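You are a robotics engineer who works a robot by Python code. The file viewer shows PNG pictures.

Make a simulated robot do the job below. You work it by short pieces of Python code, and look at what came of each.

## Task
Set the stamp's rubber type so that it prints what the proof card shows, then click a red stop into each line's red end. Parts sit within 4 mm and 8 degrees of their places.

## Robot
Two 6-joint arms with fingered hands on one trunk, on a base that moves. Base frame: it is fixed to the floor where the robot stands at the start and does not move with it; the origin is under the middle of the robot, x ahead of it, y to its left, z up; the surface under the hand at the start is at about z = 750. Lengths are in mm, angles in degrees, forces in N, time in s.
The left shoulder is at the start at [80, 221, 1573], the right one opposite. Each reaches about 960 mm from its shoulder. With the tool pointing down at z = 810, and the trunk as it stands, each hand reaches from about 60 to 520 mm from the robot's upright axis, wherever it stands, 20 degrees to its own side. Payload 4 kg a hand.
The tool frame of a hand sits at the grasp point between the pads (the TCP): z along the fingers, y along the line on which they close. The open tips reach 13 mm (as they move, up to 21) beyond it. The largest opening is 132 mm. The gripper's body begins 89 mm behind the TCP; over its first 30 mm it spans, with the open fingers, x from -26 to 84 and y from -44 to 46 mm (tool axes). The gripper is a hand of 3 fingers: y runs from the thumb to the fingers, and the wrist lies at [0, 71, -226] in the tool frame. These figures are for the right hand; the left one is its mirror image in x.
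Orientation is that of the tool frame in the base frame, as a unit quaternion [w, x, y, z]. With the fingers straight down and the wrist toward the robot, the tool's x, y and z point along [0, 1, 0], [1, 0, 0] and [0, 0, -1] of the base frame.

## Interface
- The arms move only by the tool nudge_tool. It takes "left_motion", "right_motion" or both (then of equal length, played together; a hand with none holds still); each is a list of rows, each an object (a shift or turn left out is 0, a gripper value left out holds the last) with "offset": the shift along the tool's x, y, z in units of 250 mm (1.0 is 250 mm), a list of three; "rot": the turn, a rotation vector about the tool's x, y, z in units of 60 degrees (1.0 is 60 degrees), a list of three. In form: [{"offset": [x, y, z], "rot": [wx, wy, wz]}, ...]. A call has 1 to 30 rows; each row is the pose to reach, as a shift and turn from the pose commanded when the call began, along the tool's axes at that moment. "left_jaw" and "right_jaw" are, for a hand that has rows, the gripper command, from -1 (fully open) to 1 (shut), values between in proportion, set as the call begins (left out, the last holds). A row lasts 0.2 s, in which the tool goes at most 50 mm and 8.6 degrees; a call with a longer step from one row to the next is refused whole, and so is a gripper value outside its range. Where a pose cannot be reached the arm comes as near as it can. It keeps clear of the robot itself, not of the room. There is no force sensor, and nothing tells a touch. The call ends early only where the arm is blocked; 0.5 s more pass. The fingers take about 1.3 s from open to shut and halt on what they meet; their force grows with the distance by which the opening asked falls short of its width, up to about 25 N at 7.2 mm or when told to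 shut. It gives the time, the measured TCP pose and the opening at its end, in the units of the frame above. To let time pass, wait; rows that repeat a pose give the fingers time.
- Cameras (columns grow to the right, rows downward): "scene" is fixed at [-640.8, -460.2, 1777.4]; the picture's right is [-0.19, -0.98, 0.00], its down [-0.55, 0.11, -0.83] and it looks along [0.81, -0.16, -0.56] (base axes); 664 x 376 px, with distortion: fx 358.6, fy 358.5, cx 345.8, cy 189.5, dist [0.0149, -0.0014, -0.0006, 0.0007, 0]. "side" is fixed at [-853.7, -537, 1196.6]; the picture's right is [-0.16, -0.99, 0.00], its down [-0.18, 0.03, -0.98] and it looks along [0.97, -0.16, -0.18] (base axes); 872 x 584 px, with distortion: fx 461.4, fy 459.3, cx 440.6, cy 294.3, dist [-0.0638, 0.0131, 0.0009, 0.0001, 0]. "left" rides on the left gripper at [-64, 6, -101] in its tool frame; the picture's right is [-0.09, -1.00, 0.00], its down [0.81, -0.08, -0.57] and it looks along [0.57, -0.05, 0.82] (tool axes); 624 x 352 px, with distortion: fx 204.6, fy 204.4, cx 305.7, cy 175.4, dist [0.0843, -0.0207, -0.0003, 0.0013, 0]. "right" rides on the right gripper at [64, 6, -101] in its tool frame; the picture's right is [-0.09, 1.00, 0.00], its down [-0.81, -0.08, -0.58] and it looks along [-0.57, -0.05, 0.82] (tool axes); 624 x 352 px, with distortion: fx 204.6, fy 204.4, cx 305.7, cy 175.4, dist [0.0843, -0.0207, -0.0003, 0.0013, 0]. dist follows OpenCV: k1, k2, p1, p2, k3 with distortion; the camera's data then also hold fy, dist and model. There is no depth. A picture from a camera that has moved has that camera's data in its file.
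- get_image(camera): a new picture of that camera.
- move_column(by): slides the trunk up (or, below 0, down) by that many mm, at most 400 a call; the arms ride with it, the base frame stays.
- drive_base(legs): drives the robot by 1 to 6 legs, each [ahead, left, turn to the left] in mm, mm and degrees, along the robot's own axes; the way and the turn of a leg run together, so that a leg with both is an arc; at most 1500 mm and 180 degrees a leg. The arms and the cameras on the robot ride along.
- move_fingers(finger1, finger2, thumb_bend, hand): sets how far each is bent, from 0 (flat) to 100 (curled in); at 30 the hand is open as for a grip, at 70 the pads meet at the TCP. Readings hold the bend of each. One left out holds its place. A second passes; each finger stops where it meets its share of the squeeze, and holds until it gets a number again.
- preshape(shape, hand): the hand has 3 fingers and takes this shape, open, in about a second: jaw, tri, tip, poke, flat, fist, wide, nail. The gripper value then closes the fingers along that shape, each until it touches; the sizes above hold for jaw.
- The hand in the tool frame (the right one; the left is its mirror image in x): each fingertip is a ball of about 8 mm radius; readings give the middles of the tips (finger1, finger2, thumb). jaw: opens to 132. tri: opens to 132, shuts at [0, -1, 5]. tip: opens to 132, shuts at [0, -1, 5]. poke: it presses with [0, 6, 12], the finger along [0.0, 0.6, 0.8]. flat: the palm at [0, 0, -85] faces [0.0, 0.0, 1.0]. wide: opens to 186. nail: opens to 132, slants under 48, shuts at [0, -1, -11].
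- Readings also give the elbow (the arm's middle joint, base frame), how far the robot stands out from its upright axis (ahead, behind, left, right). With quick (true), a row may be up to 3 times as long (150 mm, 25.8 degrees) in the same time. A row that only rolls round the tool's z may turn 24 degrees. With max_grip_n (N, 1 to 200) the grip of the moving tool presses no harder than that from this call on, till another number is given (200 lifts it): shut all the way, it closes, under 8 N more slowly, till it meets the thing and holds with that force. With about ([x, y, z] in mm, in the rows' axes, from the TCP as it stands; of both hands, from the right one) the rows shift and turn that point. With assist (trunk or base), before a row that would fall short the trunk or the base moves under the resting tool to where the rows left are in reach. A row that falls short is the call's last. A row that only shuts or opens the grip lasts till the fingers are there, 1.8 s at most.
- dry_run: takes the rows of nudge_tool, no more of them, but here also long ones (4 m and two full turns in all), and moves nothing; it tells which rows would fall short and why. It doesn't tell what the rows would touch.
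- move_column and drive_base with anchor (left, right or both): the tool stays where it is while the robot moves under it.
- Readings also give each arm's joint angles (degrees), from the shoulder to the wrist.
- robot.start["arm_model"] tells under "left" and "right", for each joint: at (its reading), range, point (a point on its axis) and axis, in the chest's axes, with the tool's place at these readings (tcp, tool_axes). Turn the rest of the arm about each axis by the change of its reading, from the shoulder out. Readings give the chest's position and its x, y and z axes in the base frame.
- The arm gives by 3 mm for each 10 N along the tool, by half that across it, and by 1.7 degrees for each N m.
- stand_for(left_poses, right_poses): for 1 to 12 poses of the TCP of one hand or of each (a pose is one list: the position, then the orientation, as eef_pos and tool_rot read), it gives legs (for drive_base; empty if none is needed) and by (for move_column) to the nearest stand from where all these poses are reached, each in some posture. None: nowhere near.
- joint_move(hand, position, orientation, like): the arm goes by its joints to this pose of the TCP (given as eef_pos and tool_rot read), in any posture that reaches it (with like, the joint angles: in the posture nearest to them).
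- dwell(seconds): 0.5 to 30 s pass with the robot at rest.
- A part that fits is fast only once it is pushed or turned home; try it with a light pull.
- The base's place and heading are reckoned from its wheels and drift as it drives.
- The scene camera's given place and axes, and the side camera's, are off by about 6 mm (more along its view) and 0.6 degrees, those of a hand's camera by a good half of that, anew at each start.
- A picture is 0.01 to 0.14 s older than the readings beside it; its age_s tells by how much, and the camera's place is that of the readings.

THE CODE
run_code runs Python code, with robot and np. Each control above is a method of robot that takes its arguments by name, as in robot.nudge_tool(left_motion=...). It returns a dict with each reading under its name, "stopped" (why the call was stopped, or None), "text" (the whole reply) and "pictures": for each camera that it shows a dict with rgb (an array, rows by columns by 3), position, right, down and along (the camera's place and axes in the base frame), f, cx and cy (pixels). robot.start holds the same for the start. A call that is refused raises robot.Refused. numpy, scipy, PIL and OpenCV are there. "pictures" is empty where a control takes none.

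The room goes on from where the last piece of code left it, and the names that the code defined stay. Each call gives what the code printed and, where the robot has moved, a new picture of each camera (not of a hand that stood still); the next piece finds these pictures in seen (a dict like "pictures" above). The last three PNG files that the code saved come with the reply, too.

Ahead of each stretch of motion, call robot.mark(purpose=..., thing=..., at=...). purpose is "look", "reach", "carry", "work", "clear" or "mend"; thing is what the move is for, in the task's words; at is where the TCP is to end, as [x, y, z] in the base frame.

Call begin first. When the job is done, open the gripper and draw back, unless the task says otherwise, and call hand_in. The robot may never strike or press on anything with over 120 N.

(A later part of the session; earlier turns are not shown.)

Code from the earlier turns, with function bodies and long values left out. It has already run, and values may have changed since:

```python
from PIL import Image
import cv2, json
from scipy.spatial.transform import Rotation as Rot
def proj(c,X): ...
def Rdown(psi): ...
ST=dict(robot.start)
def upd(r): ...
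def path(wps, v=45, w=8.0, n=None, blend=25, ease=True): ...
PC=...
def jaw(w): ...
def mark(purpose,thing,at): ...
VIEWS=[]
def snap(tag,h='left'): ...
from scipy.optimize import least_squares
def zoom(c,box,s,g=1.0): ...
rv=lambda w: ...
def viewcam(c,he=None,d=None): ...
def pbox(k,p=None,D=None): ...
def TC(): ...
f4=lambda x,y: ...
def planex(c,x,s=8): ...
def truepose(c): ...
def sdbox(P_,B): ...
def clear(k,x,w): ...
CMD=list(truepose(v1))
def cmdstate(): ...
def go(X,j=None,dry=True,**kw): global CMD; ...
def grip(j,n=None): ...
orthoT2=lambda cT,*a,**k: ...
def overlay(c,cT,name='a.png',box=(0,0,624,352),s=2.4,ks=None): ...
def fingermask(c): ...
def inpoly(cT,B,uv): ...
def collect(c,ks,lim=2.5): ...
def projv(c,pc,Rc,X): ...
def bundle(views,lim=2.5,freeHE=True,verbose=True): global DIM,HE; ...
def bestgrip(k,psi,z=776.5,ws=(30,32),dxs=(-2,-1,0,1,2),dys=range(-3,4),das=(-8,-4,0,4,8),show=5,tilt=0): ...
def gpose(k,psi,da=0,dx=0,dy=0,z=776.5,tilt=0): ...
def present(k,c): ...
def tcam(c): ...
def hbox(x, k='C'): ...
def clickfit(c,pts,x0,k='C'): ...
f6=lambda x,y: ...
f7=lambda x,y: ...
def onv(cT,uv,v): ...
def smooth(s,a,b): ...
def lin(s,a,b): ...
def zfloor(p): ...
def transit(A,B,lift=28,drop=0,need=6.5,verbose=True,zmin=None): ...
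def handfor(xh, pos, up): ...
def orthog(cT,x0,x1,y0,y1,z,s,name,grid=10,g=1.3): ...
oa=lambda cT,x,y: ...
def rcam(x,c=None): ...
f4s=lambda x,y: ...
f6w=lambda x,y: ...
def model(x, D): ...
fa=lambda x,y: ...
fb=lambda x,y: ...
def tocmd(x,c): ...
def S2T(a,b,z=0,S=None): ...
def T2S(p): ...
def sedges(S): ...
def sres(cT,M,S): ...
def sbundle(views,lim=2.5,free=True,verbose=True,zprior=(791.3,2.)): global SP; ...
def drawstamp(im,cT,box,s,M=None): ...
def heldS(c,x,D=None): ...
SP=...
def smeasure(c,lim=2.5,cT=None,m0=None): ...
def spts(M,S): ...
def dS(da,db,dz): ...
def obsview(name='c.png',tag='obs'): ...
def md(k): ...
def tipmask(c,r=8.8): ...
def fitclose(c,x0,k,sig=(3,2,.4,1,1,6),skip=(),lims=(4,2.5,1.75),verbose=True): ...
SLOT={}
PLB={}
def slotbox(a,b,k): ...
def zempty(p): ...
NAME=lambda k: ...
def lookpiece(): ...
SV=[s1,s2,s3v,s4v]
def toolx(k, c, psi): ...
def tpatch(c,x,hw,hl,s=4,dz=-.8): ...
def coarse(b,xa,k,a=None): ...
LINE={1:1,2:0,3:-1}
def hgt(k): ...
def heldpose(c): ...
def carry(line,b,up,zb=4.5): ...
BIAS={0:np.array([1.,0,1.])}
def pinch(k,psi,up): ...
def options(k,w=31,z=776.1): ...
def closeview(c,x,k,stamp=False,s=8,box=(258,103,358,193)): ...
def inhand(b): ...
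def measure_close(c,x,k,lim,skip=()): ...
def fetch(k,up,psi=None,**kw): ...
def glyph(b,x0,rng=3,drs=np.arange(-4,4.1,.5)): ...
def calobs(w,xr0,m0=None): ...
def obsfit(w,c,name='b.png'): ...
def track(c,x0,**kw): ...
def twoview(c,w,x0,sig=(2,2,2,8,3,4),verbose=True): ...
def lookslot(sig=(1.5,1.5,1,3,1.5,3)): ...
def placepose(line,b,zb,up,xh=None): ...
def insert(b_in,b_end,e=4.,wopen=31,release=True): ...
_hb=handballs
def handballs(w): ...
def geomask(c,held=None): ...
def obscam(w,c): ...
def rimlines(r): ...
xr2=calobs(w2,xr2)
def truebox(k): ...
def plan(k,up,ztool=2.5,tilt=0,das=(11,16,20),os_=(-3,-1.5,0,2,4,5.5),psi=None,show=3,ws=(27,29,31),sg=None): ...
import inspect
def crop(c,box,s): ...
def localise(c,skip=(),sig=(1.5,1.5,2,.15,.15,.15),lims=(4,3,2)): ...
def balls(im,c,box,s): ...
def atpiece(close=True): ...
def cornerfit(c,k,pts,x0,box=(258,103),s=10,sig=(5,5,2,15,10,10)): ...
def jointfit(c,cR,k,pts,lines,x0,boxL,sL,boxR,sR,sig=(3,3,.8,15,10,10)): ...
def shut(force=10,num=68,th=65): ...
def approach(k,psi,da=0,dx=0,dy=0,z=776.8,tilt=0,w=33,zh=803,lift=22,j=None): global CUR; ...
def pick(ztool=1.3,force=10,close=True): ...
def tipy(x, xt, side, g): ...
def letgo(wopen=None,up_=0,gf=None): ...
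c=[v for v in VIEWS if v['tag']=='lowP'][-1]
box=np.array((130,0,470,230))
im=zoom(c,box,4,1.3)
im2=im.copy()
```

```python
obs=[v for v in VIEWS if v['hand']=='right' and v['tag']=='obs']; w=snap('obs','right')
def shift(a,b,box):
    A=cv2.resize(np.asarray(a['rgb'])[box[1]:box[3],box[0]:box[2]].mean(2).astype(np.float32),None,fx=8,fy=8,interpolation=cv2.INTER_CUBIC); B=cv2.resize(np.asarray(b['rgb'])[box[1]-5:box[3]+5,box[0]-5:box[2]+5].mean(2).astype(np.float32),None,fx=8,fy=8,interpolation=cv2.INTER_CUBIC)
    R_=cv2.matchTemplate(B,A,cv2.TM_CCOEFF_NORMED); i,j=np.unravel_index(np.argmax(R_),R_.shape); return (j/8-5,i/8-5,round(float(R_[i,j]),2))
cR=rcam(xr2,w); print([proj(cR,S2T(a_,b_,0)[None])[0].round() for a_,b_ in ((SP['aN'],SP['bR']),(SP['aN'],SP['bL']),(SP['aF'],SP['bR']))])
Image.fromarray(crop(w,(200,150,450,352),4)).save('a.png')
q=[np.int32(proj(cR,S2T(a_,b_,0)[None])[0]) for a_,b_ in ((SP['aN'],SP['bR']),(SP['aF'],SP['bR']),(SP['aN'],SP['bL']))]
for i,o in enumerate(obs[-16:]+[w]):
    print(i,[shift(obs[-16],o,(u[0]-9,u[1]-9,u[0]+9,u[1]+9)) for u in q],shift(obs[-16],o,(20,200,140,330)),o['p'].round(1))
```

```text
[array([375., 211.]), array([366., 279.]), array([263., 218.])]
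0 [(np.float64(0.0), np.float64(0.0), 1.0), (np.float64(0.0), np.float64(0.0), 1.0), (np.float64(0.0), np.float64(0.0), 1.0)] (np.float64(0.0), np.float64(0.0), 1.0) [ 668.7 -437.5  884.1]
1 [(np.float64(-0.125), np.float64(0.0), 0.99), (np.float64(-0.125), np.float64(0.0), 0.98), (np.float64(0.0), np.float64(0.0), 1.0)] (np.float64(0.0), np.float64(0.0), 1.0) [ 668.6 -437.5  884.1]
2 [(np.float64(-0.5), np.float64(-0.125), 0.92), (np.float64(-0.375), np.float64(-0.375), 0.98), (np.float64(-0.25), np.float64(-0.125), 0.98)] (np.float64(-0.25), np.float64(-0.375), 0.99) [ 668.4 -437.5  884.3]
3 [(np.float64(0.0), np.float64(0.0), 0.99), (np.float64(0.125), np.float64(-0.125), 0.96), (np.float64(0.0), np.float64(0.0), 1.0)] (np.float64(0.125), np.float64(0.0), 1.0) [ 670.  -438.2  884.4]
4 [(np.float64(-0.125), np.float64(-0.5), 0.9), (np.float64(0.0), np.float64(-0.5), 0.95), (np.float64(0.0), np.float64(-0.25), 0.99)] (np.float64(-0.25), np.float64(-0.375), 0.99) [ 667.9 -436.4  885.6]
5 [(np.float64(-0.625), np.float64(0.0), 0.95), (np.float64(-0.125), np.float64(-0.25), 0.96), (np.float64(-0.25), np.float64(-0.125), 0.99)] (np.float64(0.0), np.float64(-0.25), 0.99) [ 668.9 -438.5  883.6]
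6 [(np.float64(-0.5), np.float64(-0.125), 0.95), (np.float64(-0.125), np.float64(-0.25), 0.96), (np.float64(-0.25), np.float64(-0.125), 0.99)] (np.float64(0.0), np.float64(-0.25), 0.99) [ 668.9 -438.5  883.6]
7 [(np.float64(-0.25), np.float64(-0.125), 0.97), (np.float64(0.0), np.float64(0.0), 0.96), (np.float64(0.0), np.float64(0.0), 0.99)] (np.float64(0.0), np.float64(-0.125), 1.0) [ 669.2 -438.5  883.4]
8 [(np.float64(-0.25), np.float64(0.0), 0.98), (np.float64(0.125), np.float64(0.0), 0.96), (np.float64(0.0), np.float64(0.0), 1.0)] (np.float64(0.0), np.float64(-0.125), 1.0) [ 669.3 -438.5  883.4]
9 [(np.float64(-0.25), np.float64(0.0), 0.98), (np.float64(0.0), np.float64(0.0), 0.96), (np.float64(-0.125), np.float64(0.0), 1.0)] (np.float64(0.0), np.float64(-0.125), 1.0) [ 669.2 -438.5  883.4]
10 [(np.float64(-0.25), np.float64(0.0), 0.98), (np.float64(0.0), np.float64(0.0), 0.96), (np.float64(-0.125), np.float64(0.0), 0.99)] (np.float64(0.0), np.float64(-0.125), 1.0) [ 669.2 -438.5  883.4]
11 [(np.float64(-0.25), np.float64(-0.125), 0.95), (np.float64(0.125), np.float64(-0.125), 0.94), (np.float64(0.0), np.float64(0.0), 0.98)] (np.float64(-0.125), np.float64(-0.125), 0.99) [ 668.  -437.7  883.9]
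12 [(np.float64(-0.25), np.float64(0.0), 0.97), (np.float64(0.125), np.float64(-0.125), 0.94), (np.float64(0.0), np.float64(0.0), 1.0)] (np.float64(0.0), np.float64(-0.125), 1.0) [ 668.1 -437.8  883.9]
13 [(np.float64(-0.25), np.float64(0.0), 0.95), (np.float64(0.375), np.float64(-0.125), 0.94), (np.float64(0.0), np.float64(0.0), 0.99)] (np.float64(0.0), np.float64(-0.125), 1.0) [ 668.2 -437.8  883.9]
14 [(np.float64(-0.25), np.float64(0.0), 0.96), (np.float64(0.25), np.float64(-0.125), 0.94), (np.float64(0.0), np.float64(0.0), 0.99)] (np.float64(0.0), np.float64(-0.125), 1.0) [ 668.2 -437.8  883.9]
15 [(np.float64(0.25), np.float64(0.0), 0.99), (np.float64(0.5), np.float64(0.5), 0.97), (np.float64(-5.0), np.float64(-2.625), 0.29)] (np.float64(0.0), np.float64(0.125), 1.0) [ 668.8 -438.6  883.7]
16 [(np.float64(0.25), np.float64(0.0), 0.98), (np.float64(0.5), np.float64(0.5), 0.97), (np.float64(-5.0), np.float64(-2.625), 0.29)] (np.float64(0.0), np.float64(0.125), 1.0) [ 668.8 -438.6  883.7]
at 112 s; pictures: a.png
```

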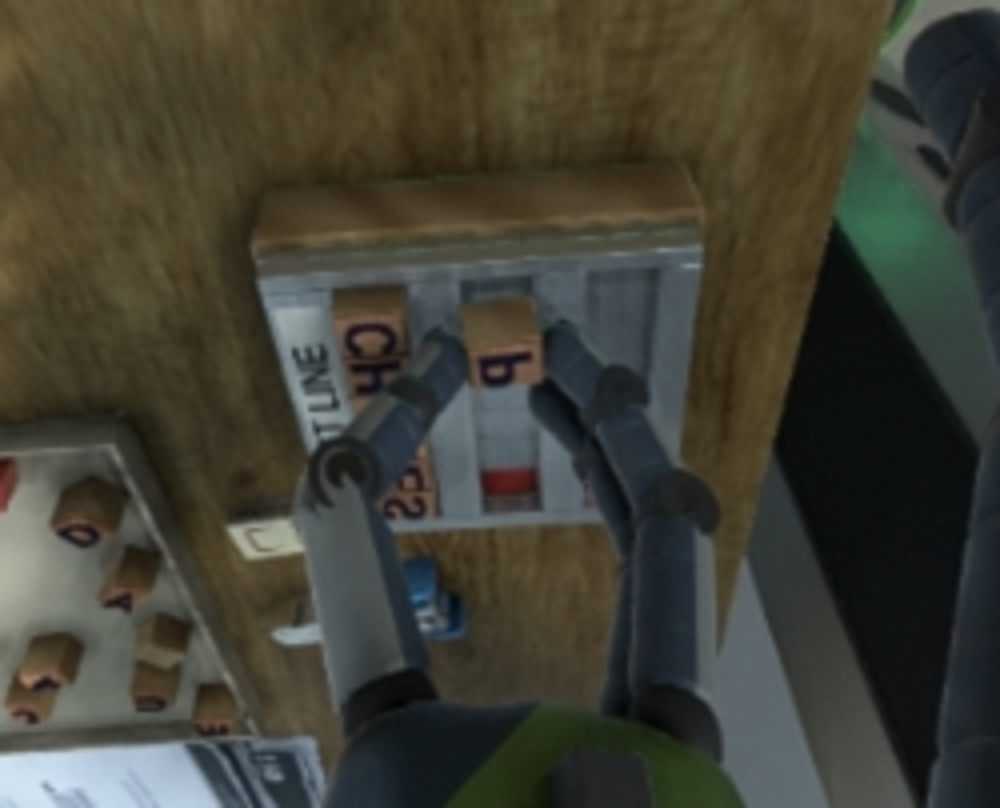

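```python
def slocal(c,verbose=True):
    viewcam(c); best=None
    for da in (0,1,-1,2,-2,3,-3):
        for dz in (0,-1.5,1.5):
            c['d']=np.array([da,0,dz,0,0,0.]); M=smeasure(c,1.5); s_=(M[:,6].sum() if len(M) else 0)-.3*abs(da)-.3*abs(dz)
            if best is None or s_>best[0]: best=(s_,c['d'].copy())
    c['d']=best[1]
    for lim in (3,2):
        M=smeasure(c,lim); f=lambda d:np.r_[sres(viewcam(c,None,d),M,SP),d/[.9,.9,.9,.15,.15,.15]]
        s_=least_squares(f,c['d']); c['d']=s_.x
    if verbose: print('stamp edges',len(M),'rms',(np.sqrt(np.mean(s_.fun[:-6]**2))*.5).round(2),'d',c['d'].round(2),'sd',np.sqrt(np.diag(np.linalg.inv(s_.jac.T@s_.jac)))[:3].round(2))
    return M
def lookslot(sig=(1.5,1.5,1,3,1.5,3)):
    k=CUR['k']; c=snap('low'+k); viewcam(c); c['held']=model(CUR['xh'],md(k)); c['placed']=list(PLB.values()); w=snap('obs','right')
    slocal(c); SV.append(c); CUR['low']=c; CUR['w_']=w
    x=track(c,CUR['xh'],sig=(.5,.5,.3,1,1,1),lims=(2.5,1.75))
    CUR['xh']=twoview(c,w,x,sig) if k[0] not in 'rs' else x
    BIAS[CUR['up']]=.5*BIAS.get(CUR['up'],np.zeros(3))+.5*(truepose(c)[0]-CMD[0])
    foot,ang=heldpose(c); print('foot a,b,z',foot-[LINE[CUR['line']]*SP['pitch'],0,0],'angles',ang-[CUR['up'],0,0],'true-cmd',truepose(c)[0]-CMD[0])
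    Image.fromarray(closeview(c,CUR['xh'],k,True,s=5,box=(190,40,430,215))).save('a.png'); obsfit(w,c); return c
src=inspect.getsource(insert).replace("sbundle([a],2.5,free=False,verbose=False)","slocal(a,False)")
exec(src); INSERT_SRC=src
src=inspect.getsource(letgo).replace("sbundle([r],2.5,free=False,verbose=False)","slocal(r,False)")
exec(src); LETGO_SRC=src
lookslot();
```

```text
stamp edges 20 rms 0.15 d [ 1.98 -0.62 -0.25 -0.02 -0.03 -0.1 ] sd [0.15 0.45 0.21]
glyph 0.96 [  7.1    1.67   0.09   0.31  -0.08 -20.13]
two-view [  6.89   1.67  -0.1    2.03  -1.53 -20.62  -0.11  -0.26] misfit 0.15 0.24
foot a,b,z [  0.14 -56.39   6.81] angles [ 0.31 -1.04  2.05] true-cmd [ 1.25 -1.07  2.21]
at 112 s; pictures: a.png, b.png
```

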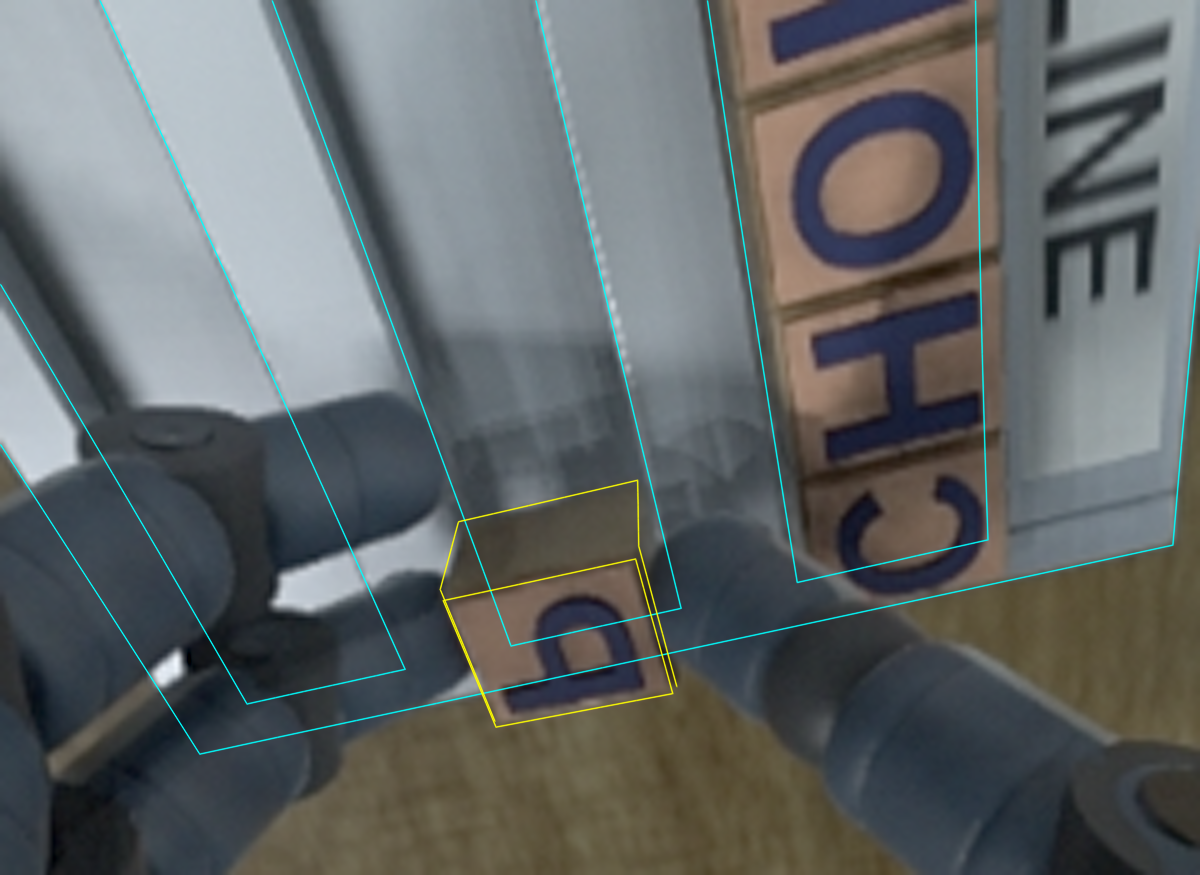

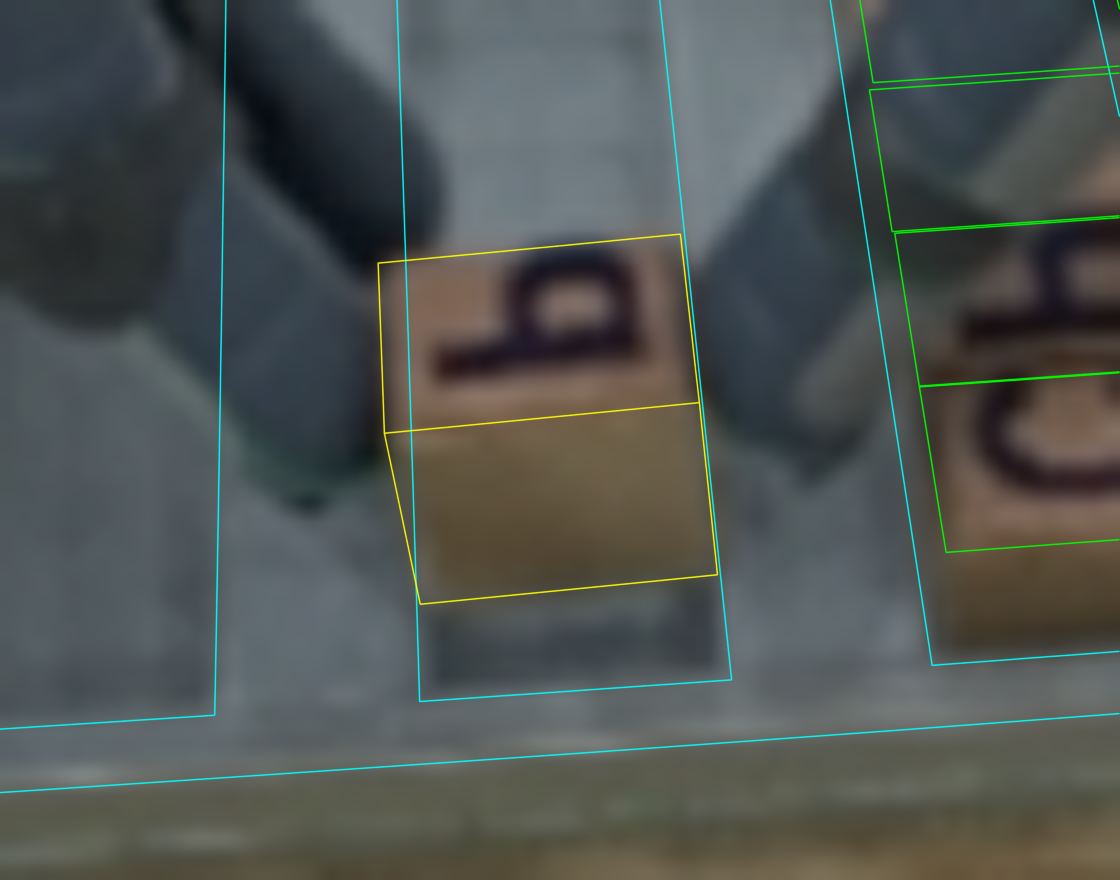

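```python
insert(-57.3,-60.6,e=2.0)
```

```text
t 114.0 rows 5 margin 37 read-cmd [-1.1 -1.4  1.7  0.1 -0.2  0.2] open 28.9 chest 1537.3
glyph 0.94 [  6.61  -0.28  -0.17   2.03  -1.53 -20.26]
two-view [  6.61  -0.18  -0.15  -1.3   -5.85 -19.23  -0.08  -0.31] misfit 0.15 0.31
slip [-0.3 -1.9 -0.1 -3.3 -4.3  1.4] foot [  0.24 -59.59  -1.47] angles [-1.89 -4.92 -2.33]
NOT RELEASED
at 114 s; pictures: scene, left, side, c.png, a.png
```

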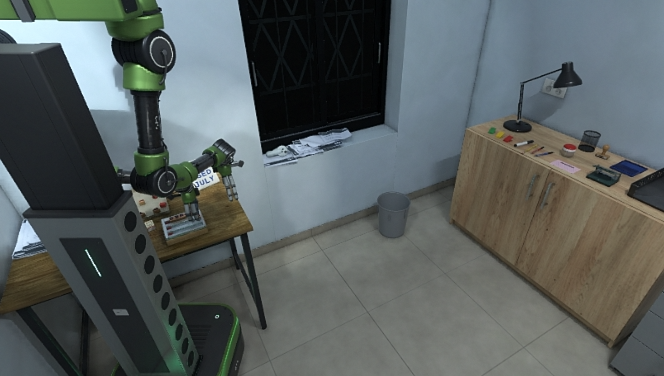

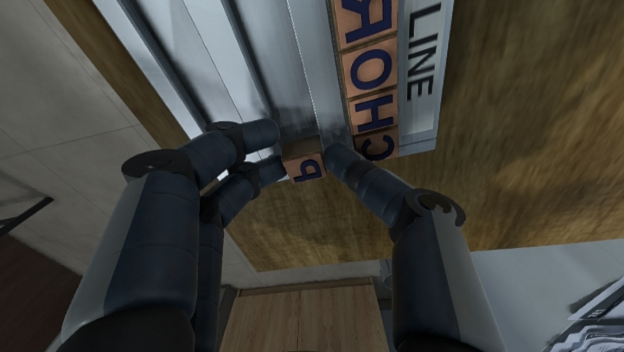

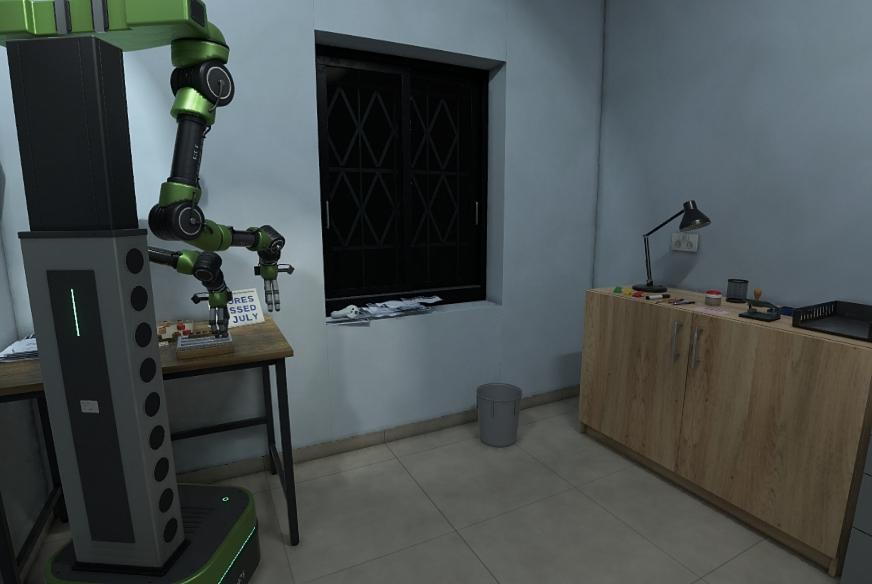

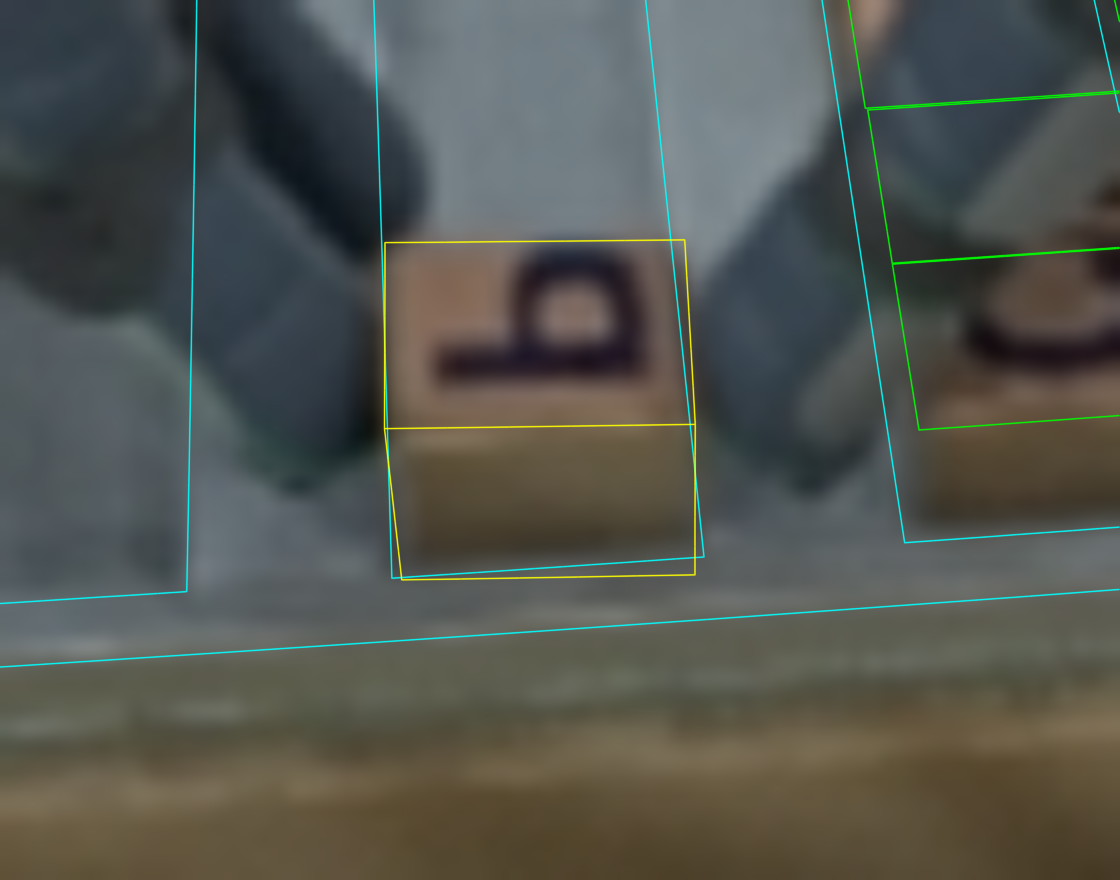

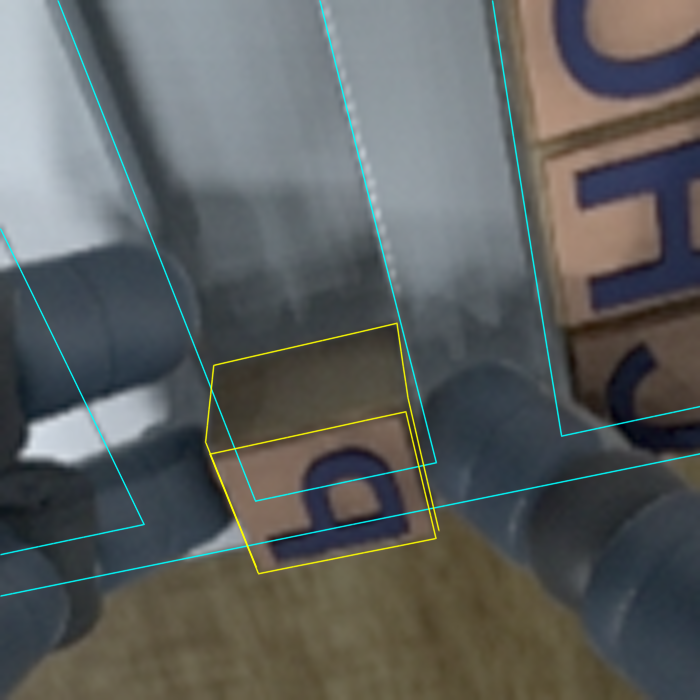

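```python
im=letgo(); obsview(); Image.fromarray(im).save('a.png')
```

```text
release {'finger2': 61.6, 'thumb_bend': 62.3} 21.9 -20.5
t 115.7 [[-11.6, 24.3, 4.8], [11.5, 21.2, 6.2], [0.6, -23.1, 6.3]] [61.0, 62.0, 63.0]
glyph 0.96 [  3.48  -3.07   4.92   1.63  -1.49 -21.92]
two-view [  2.13  -2.89   2.8    0.8   -3.19 -21.12  -4.09  -0.03] misfit 0.14 0.29
set at a,b,top [  1.23 -59.55  14.4 ] angles [ 0.01 -1.81 -0.51]
at 116 s; pictures: scene, left, side, c.png, a.png
```

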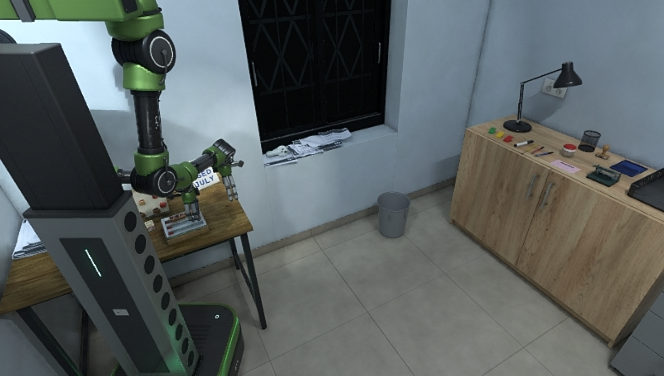

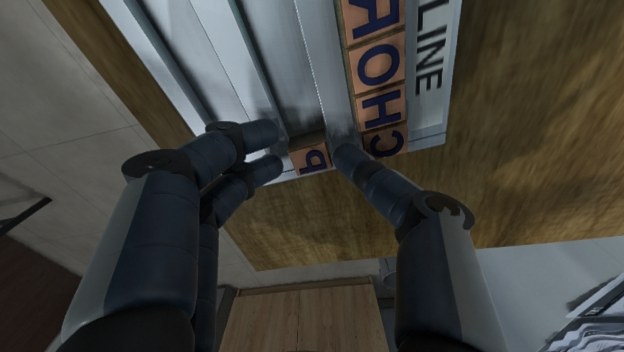

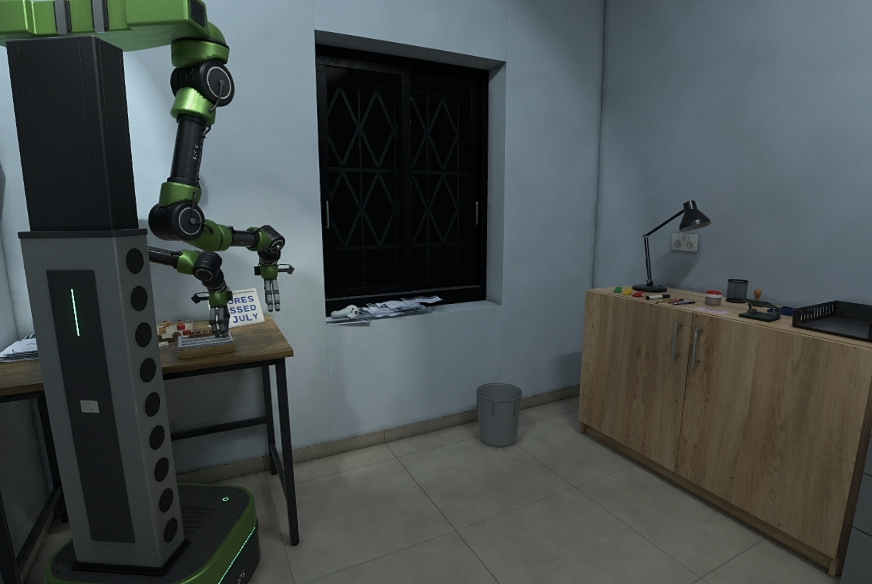

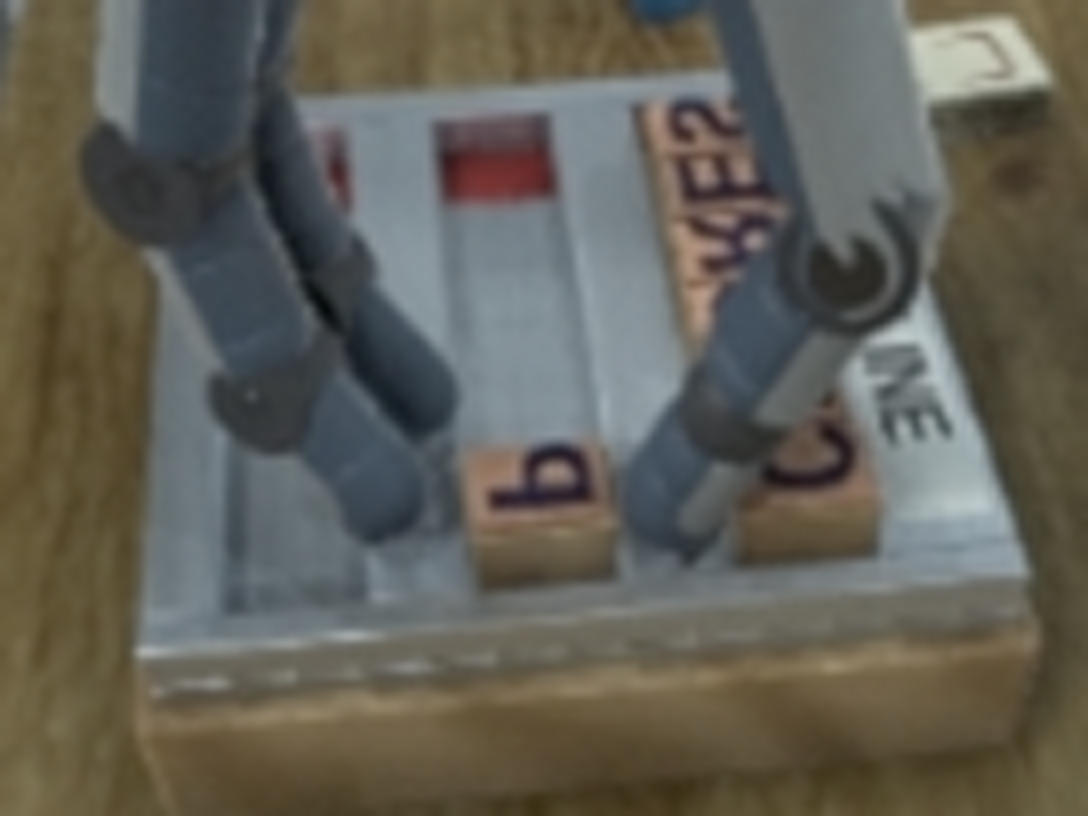

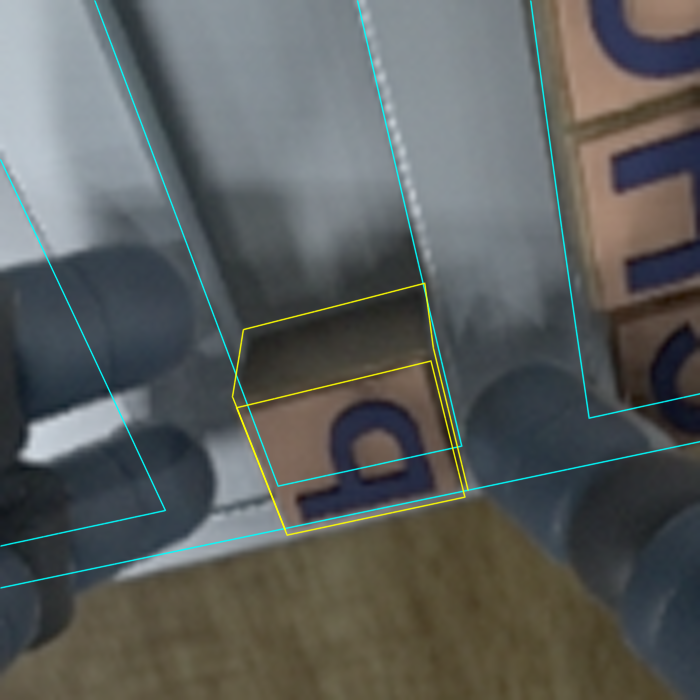

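```python
def handmask(c,cR):
    m=np.zeros((352,624),np.uint8); p,R=truepose(c)
    for t,x_ in zip(np.array(c['tips']),(-12,12,0)):
        H=_hb(2*(abs(t[1])-8.3)); H=H[np.abs(H[:,0]-x_)<1]; H=np.vstack([H,np.linspace(H[-1],[x_,30 if x_ else -35,-88,14],8)])
        for b in H: cv2.circle(m,tuple(np.int32(proj(cR,p+R@b[:3]))),int(b[3]*.9+2),1,-1)
    return m
def setplb():
    for k_,(a_,b_) in SLOT.items(): PLB[k_]=slotbox(a_,b_,k_)
wref=CUR['w_']; cref=CUR['low']; wref['placed']=[PLB[j] for j in PLB if j!='P']
XREF=calobs(wref,xr2,handmask(cref,rcam(xr2,wref))); WREF=wref; print(XREF-xr2)
def bgshift(w):
    return np.median([shift(WREF,w,bx_)[:2] for bx_ in ((40,200,140,300),(230,120,330,175),(340,100,400,170))],0)
def restamp(w,c,rng=0,apply=True,thr=.5):
    sh=bgshift(w); cR=rcam(XREF,w); cR['cx']+=sh[0]; cR['cy']+=sh[1]; m=handmask(c,cR); S0=dict(SP); best=None
    def put(y): SP.update(u=S0['u']+y[0],v=S0['v']+y[1],yaw=S0['yaw']+y[2]); setplb(); w['placed']=list(PLB.values())
    for du in np.arange(-rng,rng+.1,1.5):
        for dv in np.arange(-rng,rng+.1,3):
            for dy in np.arange(-rng/2,rng/2+.1,1):
                put([du,dv,dy]); M=smeasure(w,1.2,cT=cR,m0=m); s_=M[:,6].sum() if len(M) else 0
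                if best is None or s_>best[0]: best=(s_,np.array([du,dv,dy]))
    y=best[1]
    for lim in (2.5,1.5):
        put(y); M=smeasure(w,lim,cT=cR,m0=m)
        s_=least_squares(lambda y:np.r_[sres(cR,M,dict(S0,u=S0['u']+y[0],v=S0['v']+y[1],yaw=S0['yaw']+y[2]))*2,y*.05],y); y=s_.x
    big=np.hypot(y[0],y[1]*.6)+abs(y[2])*1.2>thr
    put(y if apply and big else [0,0,0]); print('stamp shift',y.round(2),'edges',len(M),'rms',(s_.fun[:-3].std()/4).round(2),'bg',sh,'applied' if apply and big else ''); return cR
w=snap('obs','right'); r=CUR['rel']; SLOT['P']=(0,-60)
cR=restamp(w,r,rng=4.5)
box=np.array([252,190,388,292]); im=zoom(w,box,8,1.25); drawstamp(im,cR,box,8); Image.fromarray(np.ascontiguousarray(im[::-1,::-1])).save('b.png')
r['placed']=list(PLB.values()); slocal(r); Image.fromarray(closeview(r,None,'P',True,s=5,box=(190,40,430,215))).save('a.png'); print(SP)
```

```text
[ 0.03 -0.   -0.98  0.06  0.11 -0.25]
stamp shift [ 4.1  -1.67  1.84] edges 20 rms 0.15 bg [-0.12 -0.12] applied
stamp edges 18 rms 0.14 d [ 1.35  0.06  0.24  0.01 -0.01 -0.02] sd [0.15 0.9  0.2 ]
{'u': np.float64(661.3875100516236), 'v': np.float64(-224.44776738474104), 'yaw': np.float64(2.597151588610153), 'z': 789.5931511829085, 'pitch': 41.85548593687921, 'cw': 25.379956384016506, 'cl': 141.79090049680886, 'aF': 77.64011733972339, 'aN': -65.93745122190256, 'bR': -78.0675170197383, 'bL': 81.18330933546419, 'dep': 6.1787666855495145}
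at 116 s; pictures: b.png, a.png
```

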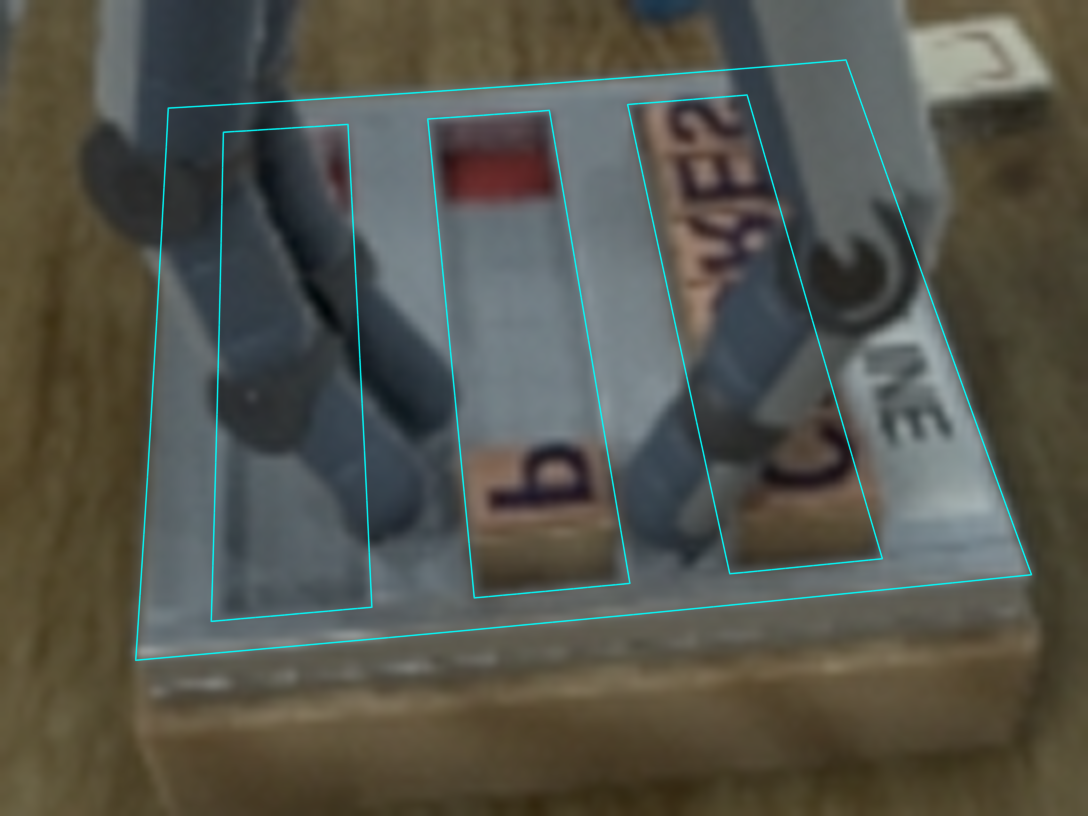

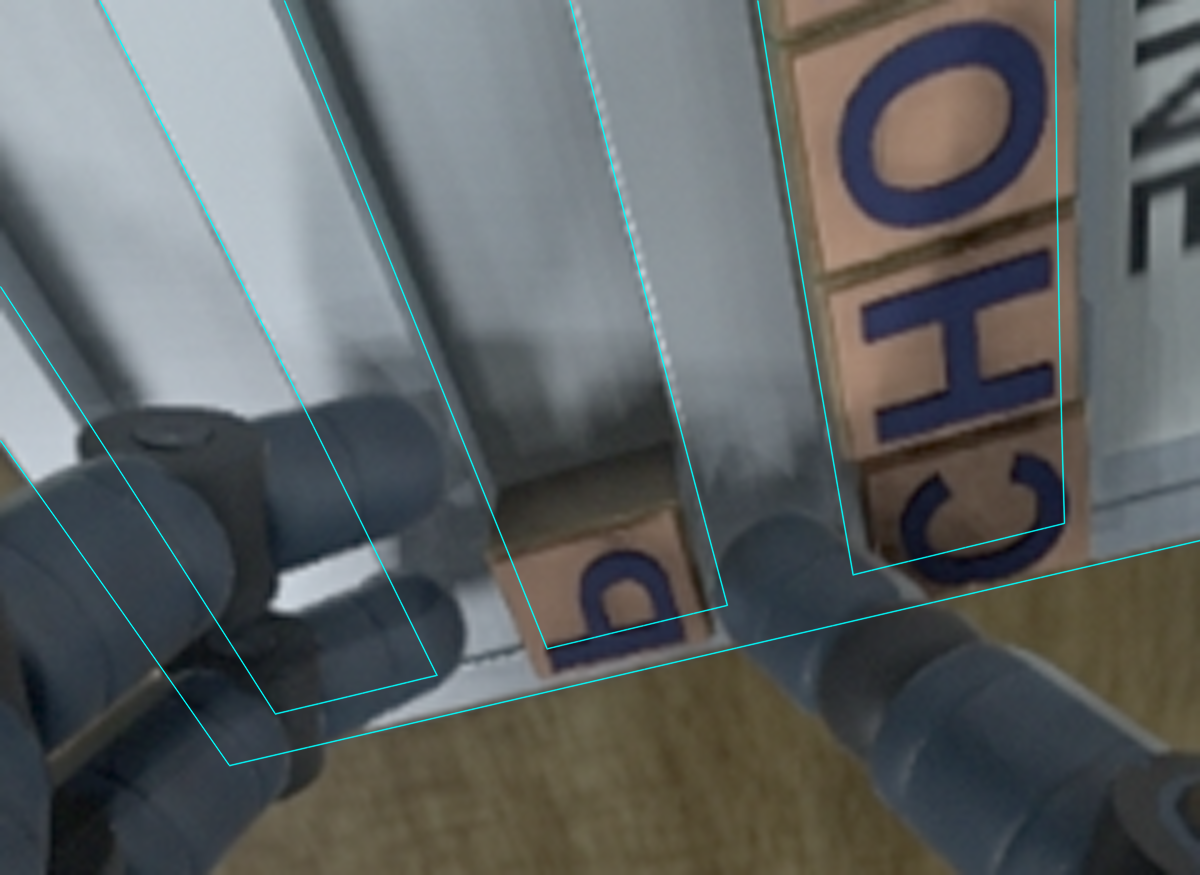

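```python
print(CUR['in']['tips'].tolist(),CUR['in']['bend'])
SLOT['P']=(0,-60.1); setplb()
def letgo(wopen=None,up_=0,db=None):
    k=CUR['k']; ln,up=CUR['line'],CUR['up']
    mark('clear',NAME(k),cmdstate()+[0,0,22,0,0,0])
    fi=1 if CUR['da']<0 else 0; bd=ST['left_bend']; tight=1.3 if ln>1 else 3
    d1,d2=db or ((3.5,tight) if up!=0 else (tight,3.5))
    kw={'finger%d'%(fi+1):float(bd[fi]-d1),'thumb_bend':float(bd[2]-d2)}; print('release',bd,kw)
    upd(robot.move_fingers(hand='left',**kw)); print('t',ST['clock'],ST['left_fingertips'],ST['left_bend'])
    return afterdrop()
def afterdrop():
    k=CUR['k']; ln,up=CUR['line'],CUR['up']
    r=snap('rel'+k); viewcam(r); w=snap('obs','right'); SLOT[k]=(LINE[ln]*SP['pitch'],CUR['bfinal']); restamp(w,r,rng=1.5); del SLOT[k]; r['held']=CUR['in']['held']; r['placed']=list(PLB.values()); PLB.pop(k); slocal(r,False)
    p,R=truepose(r); top=S2T(LINE[ln]*SP['pitch'],CUR['bfinal'],hgt(k)-SP['dep']-.4); x0=np.r_[R.T@(top-p),np.degrees(Rot.from_matrix(R.T@Rdown(up+SP['yaw'])).as_rotvec())]
    x=track(r,x0,sig=(2,1.5,.5,1,1,3),skip=('bot',),lims=(3,2)); CUR['xh']=x
    if k[0] not in 'rs': x=twoview(r,w,x,(2,2,2,5,3,3))
    CUR['xh']=x; q=T2S(p+R@x[:3]); print('set at a,b,top',q-[LINE[ln]*SP['pitch'],0,0],'angles',heldpose(r)[1]-[up,0,0])
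    SLOT[k]=(q[0],q[1]); PLB[k]=slotbox(q[0],q[1],k); CUR['rel']=r
    return closeview(r,x,k,True,s=5,box=(240,70,380,210))
def insert(b_in,b_end,e=None,release=True,db=None):
    k=CUR['k']; c=CUR['low']; ln,up=CUR['line'],CUR['up']; f,_=heldpose(c)
    if e is None:
        T=c['tips']; zt=max(T[0,2]+11,T[1,2]+11,T[2,2]+12.6); e=float(np.clip(CUR['xh'][2]+hgt(k)-zt,1.4,3.2)); print('depth',round(e,1),'nails',round(zt,1),'foot',round(CUR['xh'][2]+hgt(k),1))
    P_=lambda b,z:tocmd(placepose(ln,b,z,up),c)
    X=[P_(b_in,min(f[2],3.3)),P_(b_in,1.5),P_(b_in,-e*.7)]; n=int(np.ceil(abs(b_end-b_in)/4.5)); 
    X+=[P_(b_in+(b_end-b_in)*t,-e) for t in (np.sin(np.linspace(0,1,n+2)[1:]*np.pi/2) if n else [1])]
    go(np.array(X)); return checkin(release,db)
def checkin(release=True,db=None):
    k=CUR['k']; c=CUR['low']; ln,up=CUR['line'],CUR['up']
    a=snap('in'+k); viewcam(a); w=snap('obs','right'); a['held']=c['held']; a['placed']=c['placed']; slocal(a,False)
    x0=CUR['xh'].copy(); x=track(a,x0,sig=(1,1,.5,1,1,2),lims=(2.5,1.75),skip=('bot',))
    if k[0] not in 'rs': x=twoview(a,w,x,(1.5,1.5,1.5,4,2,3))
    CUR['xh']=x; foot,ang=heldpose(a); foot=foot-[LINE[ln]*SP['pitch'],0,0]; print('slip',(x-x0).round(1),'foot',foot,'angles',ang-[up,0,0])
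    ok=abs(foot[0])<1.1 and foot[2]<-.6 and (np.abs(ang-[up,0,0])<[4,6,4]).all(); CUR['in']=a; CUR['bfinal']=foot[1]
    ims=[closeview(a,x,k,True,s=5,box=(240,70,380,210))]
    if ok and release: ims.append(letgo(db=db)); obsview()
    else: print('NOT RELEASED'); obsfit(w,a,'c.png')
    Image.fromarray(np.hstack(ims)).save('a.png'); return ok
fetch('A',0,psi=PC['A'][2],da=18,dx=6.2,dy=-2.4,w=31,ztool=1.9)
```

```text
[[-11.6, 24.3, 4.8], [12.1, 17.7, 7.1], [0.4, -18.5, 5.4]] [61.0, 64.0, 65.0]
planned [ 855.18  -66.78  776.45 -110.26    0.      0.  ] ('rimN', 3.7)
transit (0, 1, 0, 0) margin 17.6 wall 244 rows 15
t 119.3 rows 15 margin 17 read-cmd [-1.3  0.2 -0.5  0.2  0.2 -0.1] open 32.7 chest 1537.9
A moved [0.5 0.3 0.5] n 16 rms 0.3 true-cmd [-0.4 -0.7  0.6] d [ 0.7  -0.67  0.33  0.08 -0.   -0.03]
clearance ('rimN', 4.3)
t 120.6 rows 4 margin 18 read-cmd [-1.  -0.3  0.6  0.1  0.2 -0. ] open 30.6 chest 1537.9
{'S3': 11, '4': 8, 'J': 15, 'U': 14, 'L': 7, 'Y': 13, 'sp': 14, 'r2': 16, '7': 15, 'B': 14} d [ 0.87 -0.44  0.22  0.01 -0.09 -0.13] p0 [855.1 -66.  776.6] true [856.  -66.4 776.8] sd [0.1  0.15 0.19 0.06 0.06 0.05]
in hand [-6.82  0.4   2.73 -0.01 -0.21 18.24] n 30 rms 0.39
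too high by 0.4
t 122.1 [[-12.5, 19.2, 6.8], [12.2, 23.5, 4.8], [-0.3, -16.0, 2.8]] [63.0, 61.0, 65.0]
coarse 0.99 [-6.83  1.75  2.73 -0.01 -0.21 22.24]
in hand [-6.71  1.76  2.94  3.16 -0.49 21.12] n 21 rms 0.37
at 122 s; pictures: scene, left, side, a.png
```

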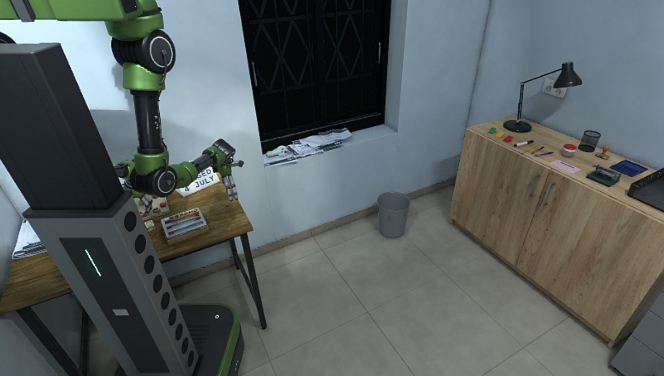

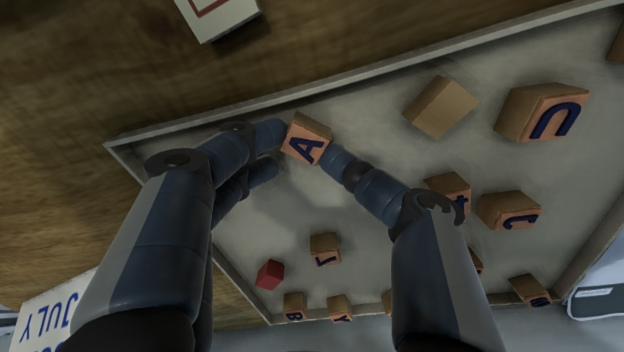

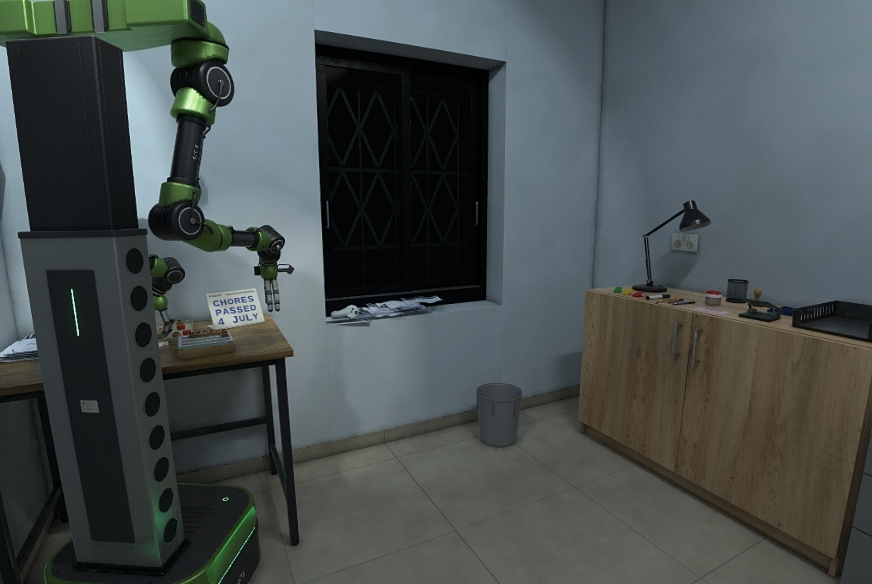

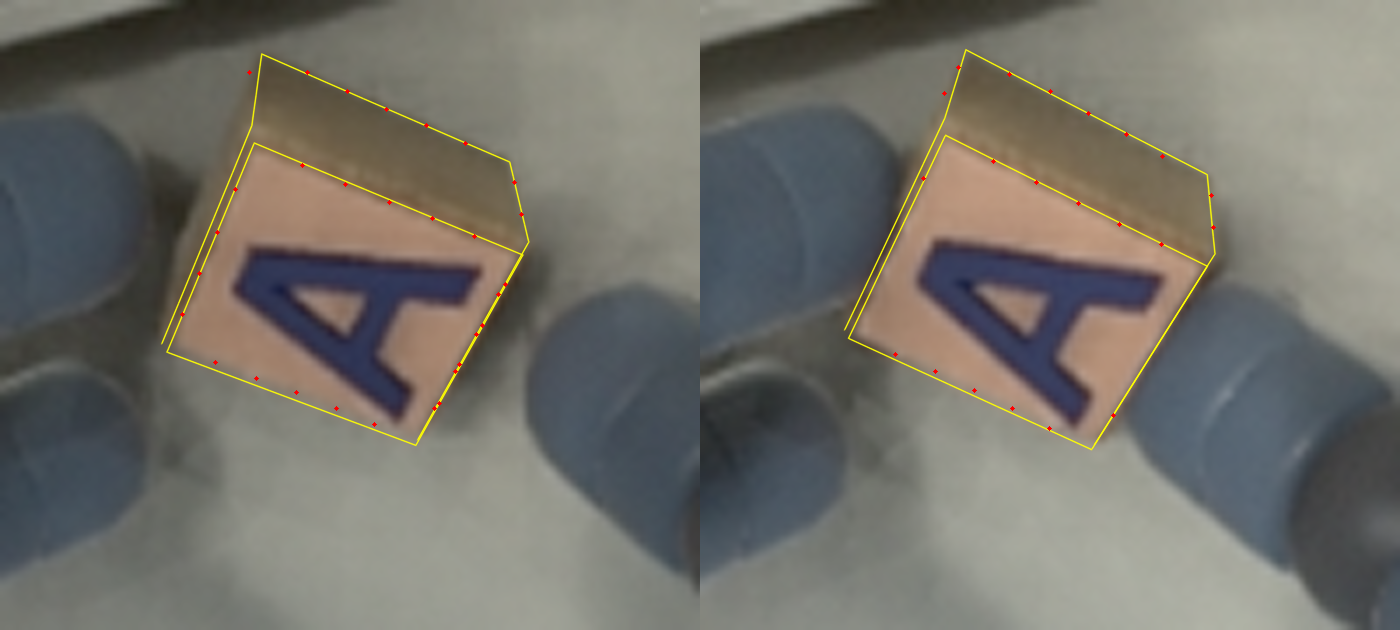

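```python
src=inspect.getsource(lookslot).replace("slocal(c); SV","restamp(w,c,rng=1.5); c['placed']=list(PLB.values()); slocal(c); SV"); exec(src); LOOK_SRC=src
carry(2,-36,0,zb=5.5); print(CUR['low']['tips'].tolist(),CUR['low']['bend'])
```

```text
transit (0, 1, 12, 0) margin 6.9 wall 242 rows 23
t 127.3 rows 23 margin 7 read-cmd [ 1.2 -1.6  0.9  0.2 -0.1 -0. ] open 21.9 chest 1537.7
stamp shift [-0.07  0.08 -0.05] edges 30 rms 0.13 bg [ 0.   -0.12] 
stamp edges 36 rms 0.35 d [ 0.31 -0.04  0.07 -0.12 -0.01  0.05] sd [0.17 0.11 0.16]
glyph 0.97 [-6.93  2.75  2.99  3.16 -0.49 21.83]
two-view [-7.18  2.8   2.42  6.6   1.72 20.59 -0.39  0.31] misfit 0.12 0.22
foot a,b,z [  0.88 -35.35   5.5 ] angles [0.73 1.37 3.7 ] true-cmd [ 1.42 -1.58  1.69]
[[-11.7, 19.8, 8.3], [12.2, 23.5, 4.8], [-0.1, -14.9, 3.1]] [62.0, 61.0, 65.0]
at 127 s; pictures: scene, left, side, a.png, b.png
```

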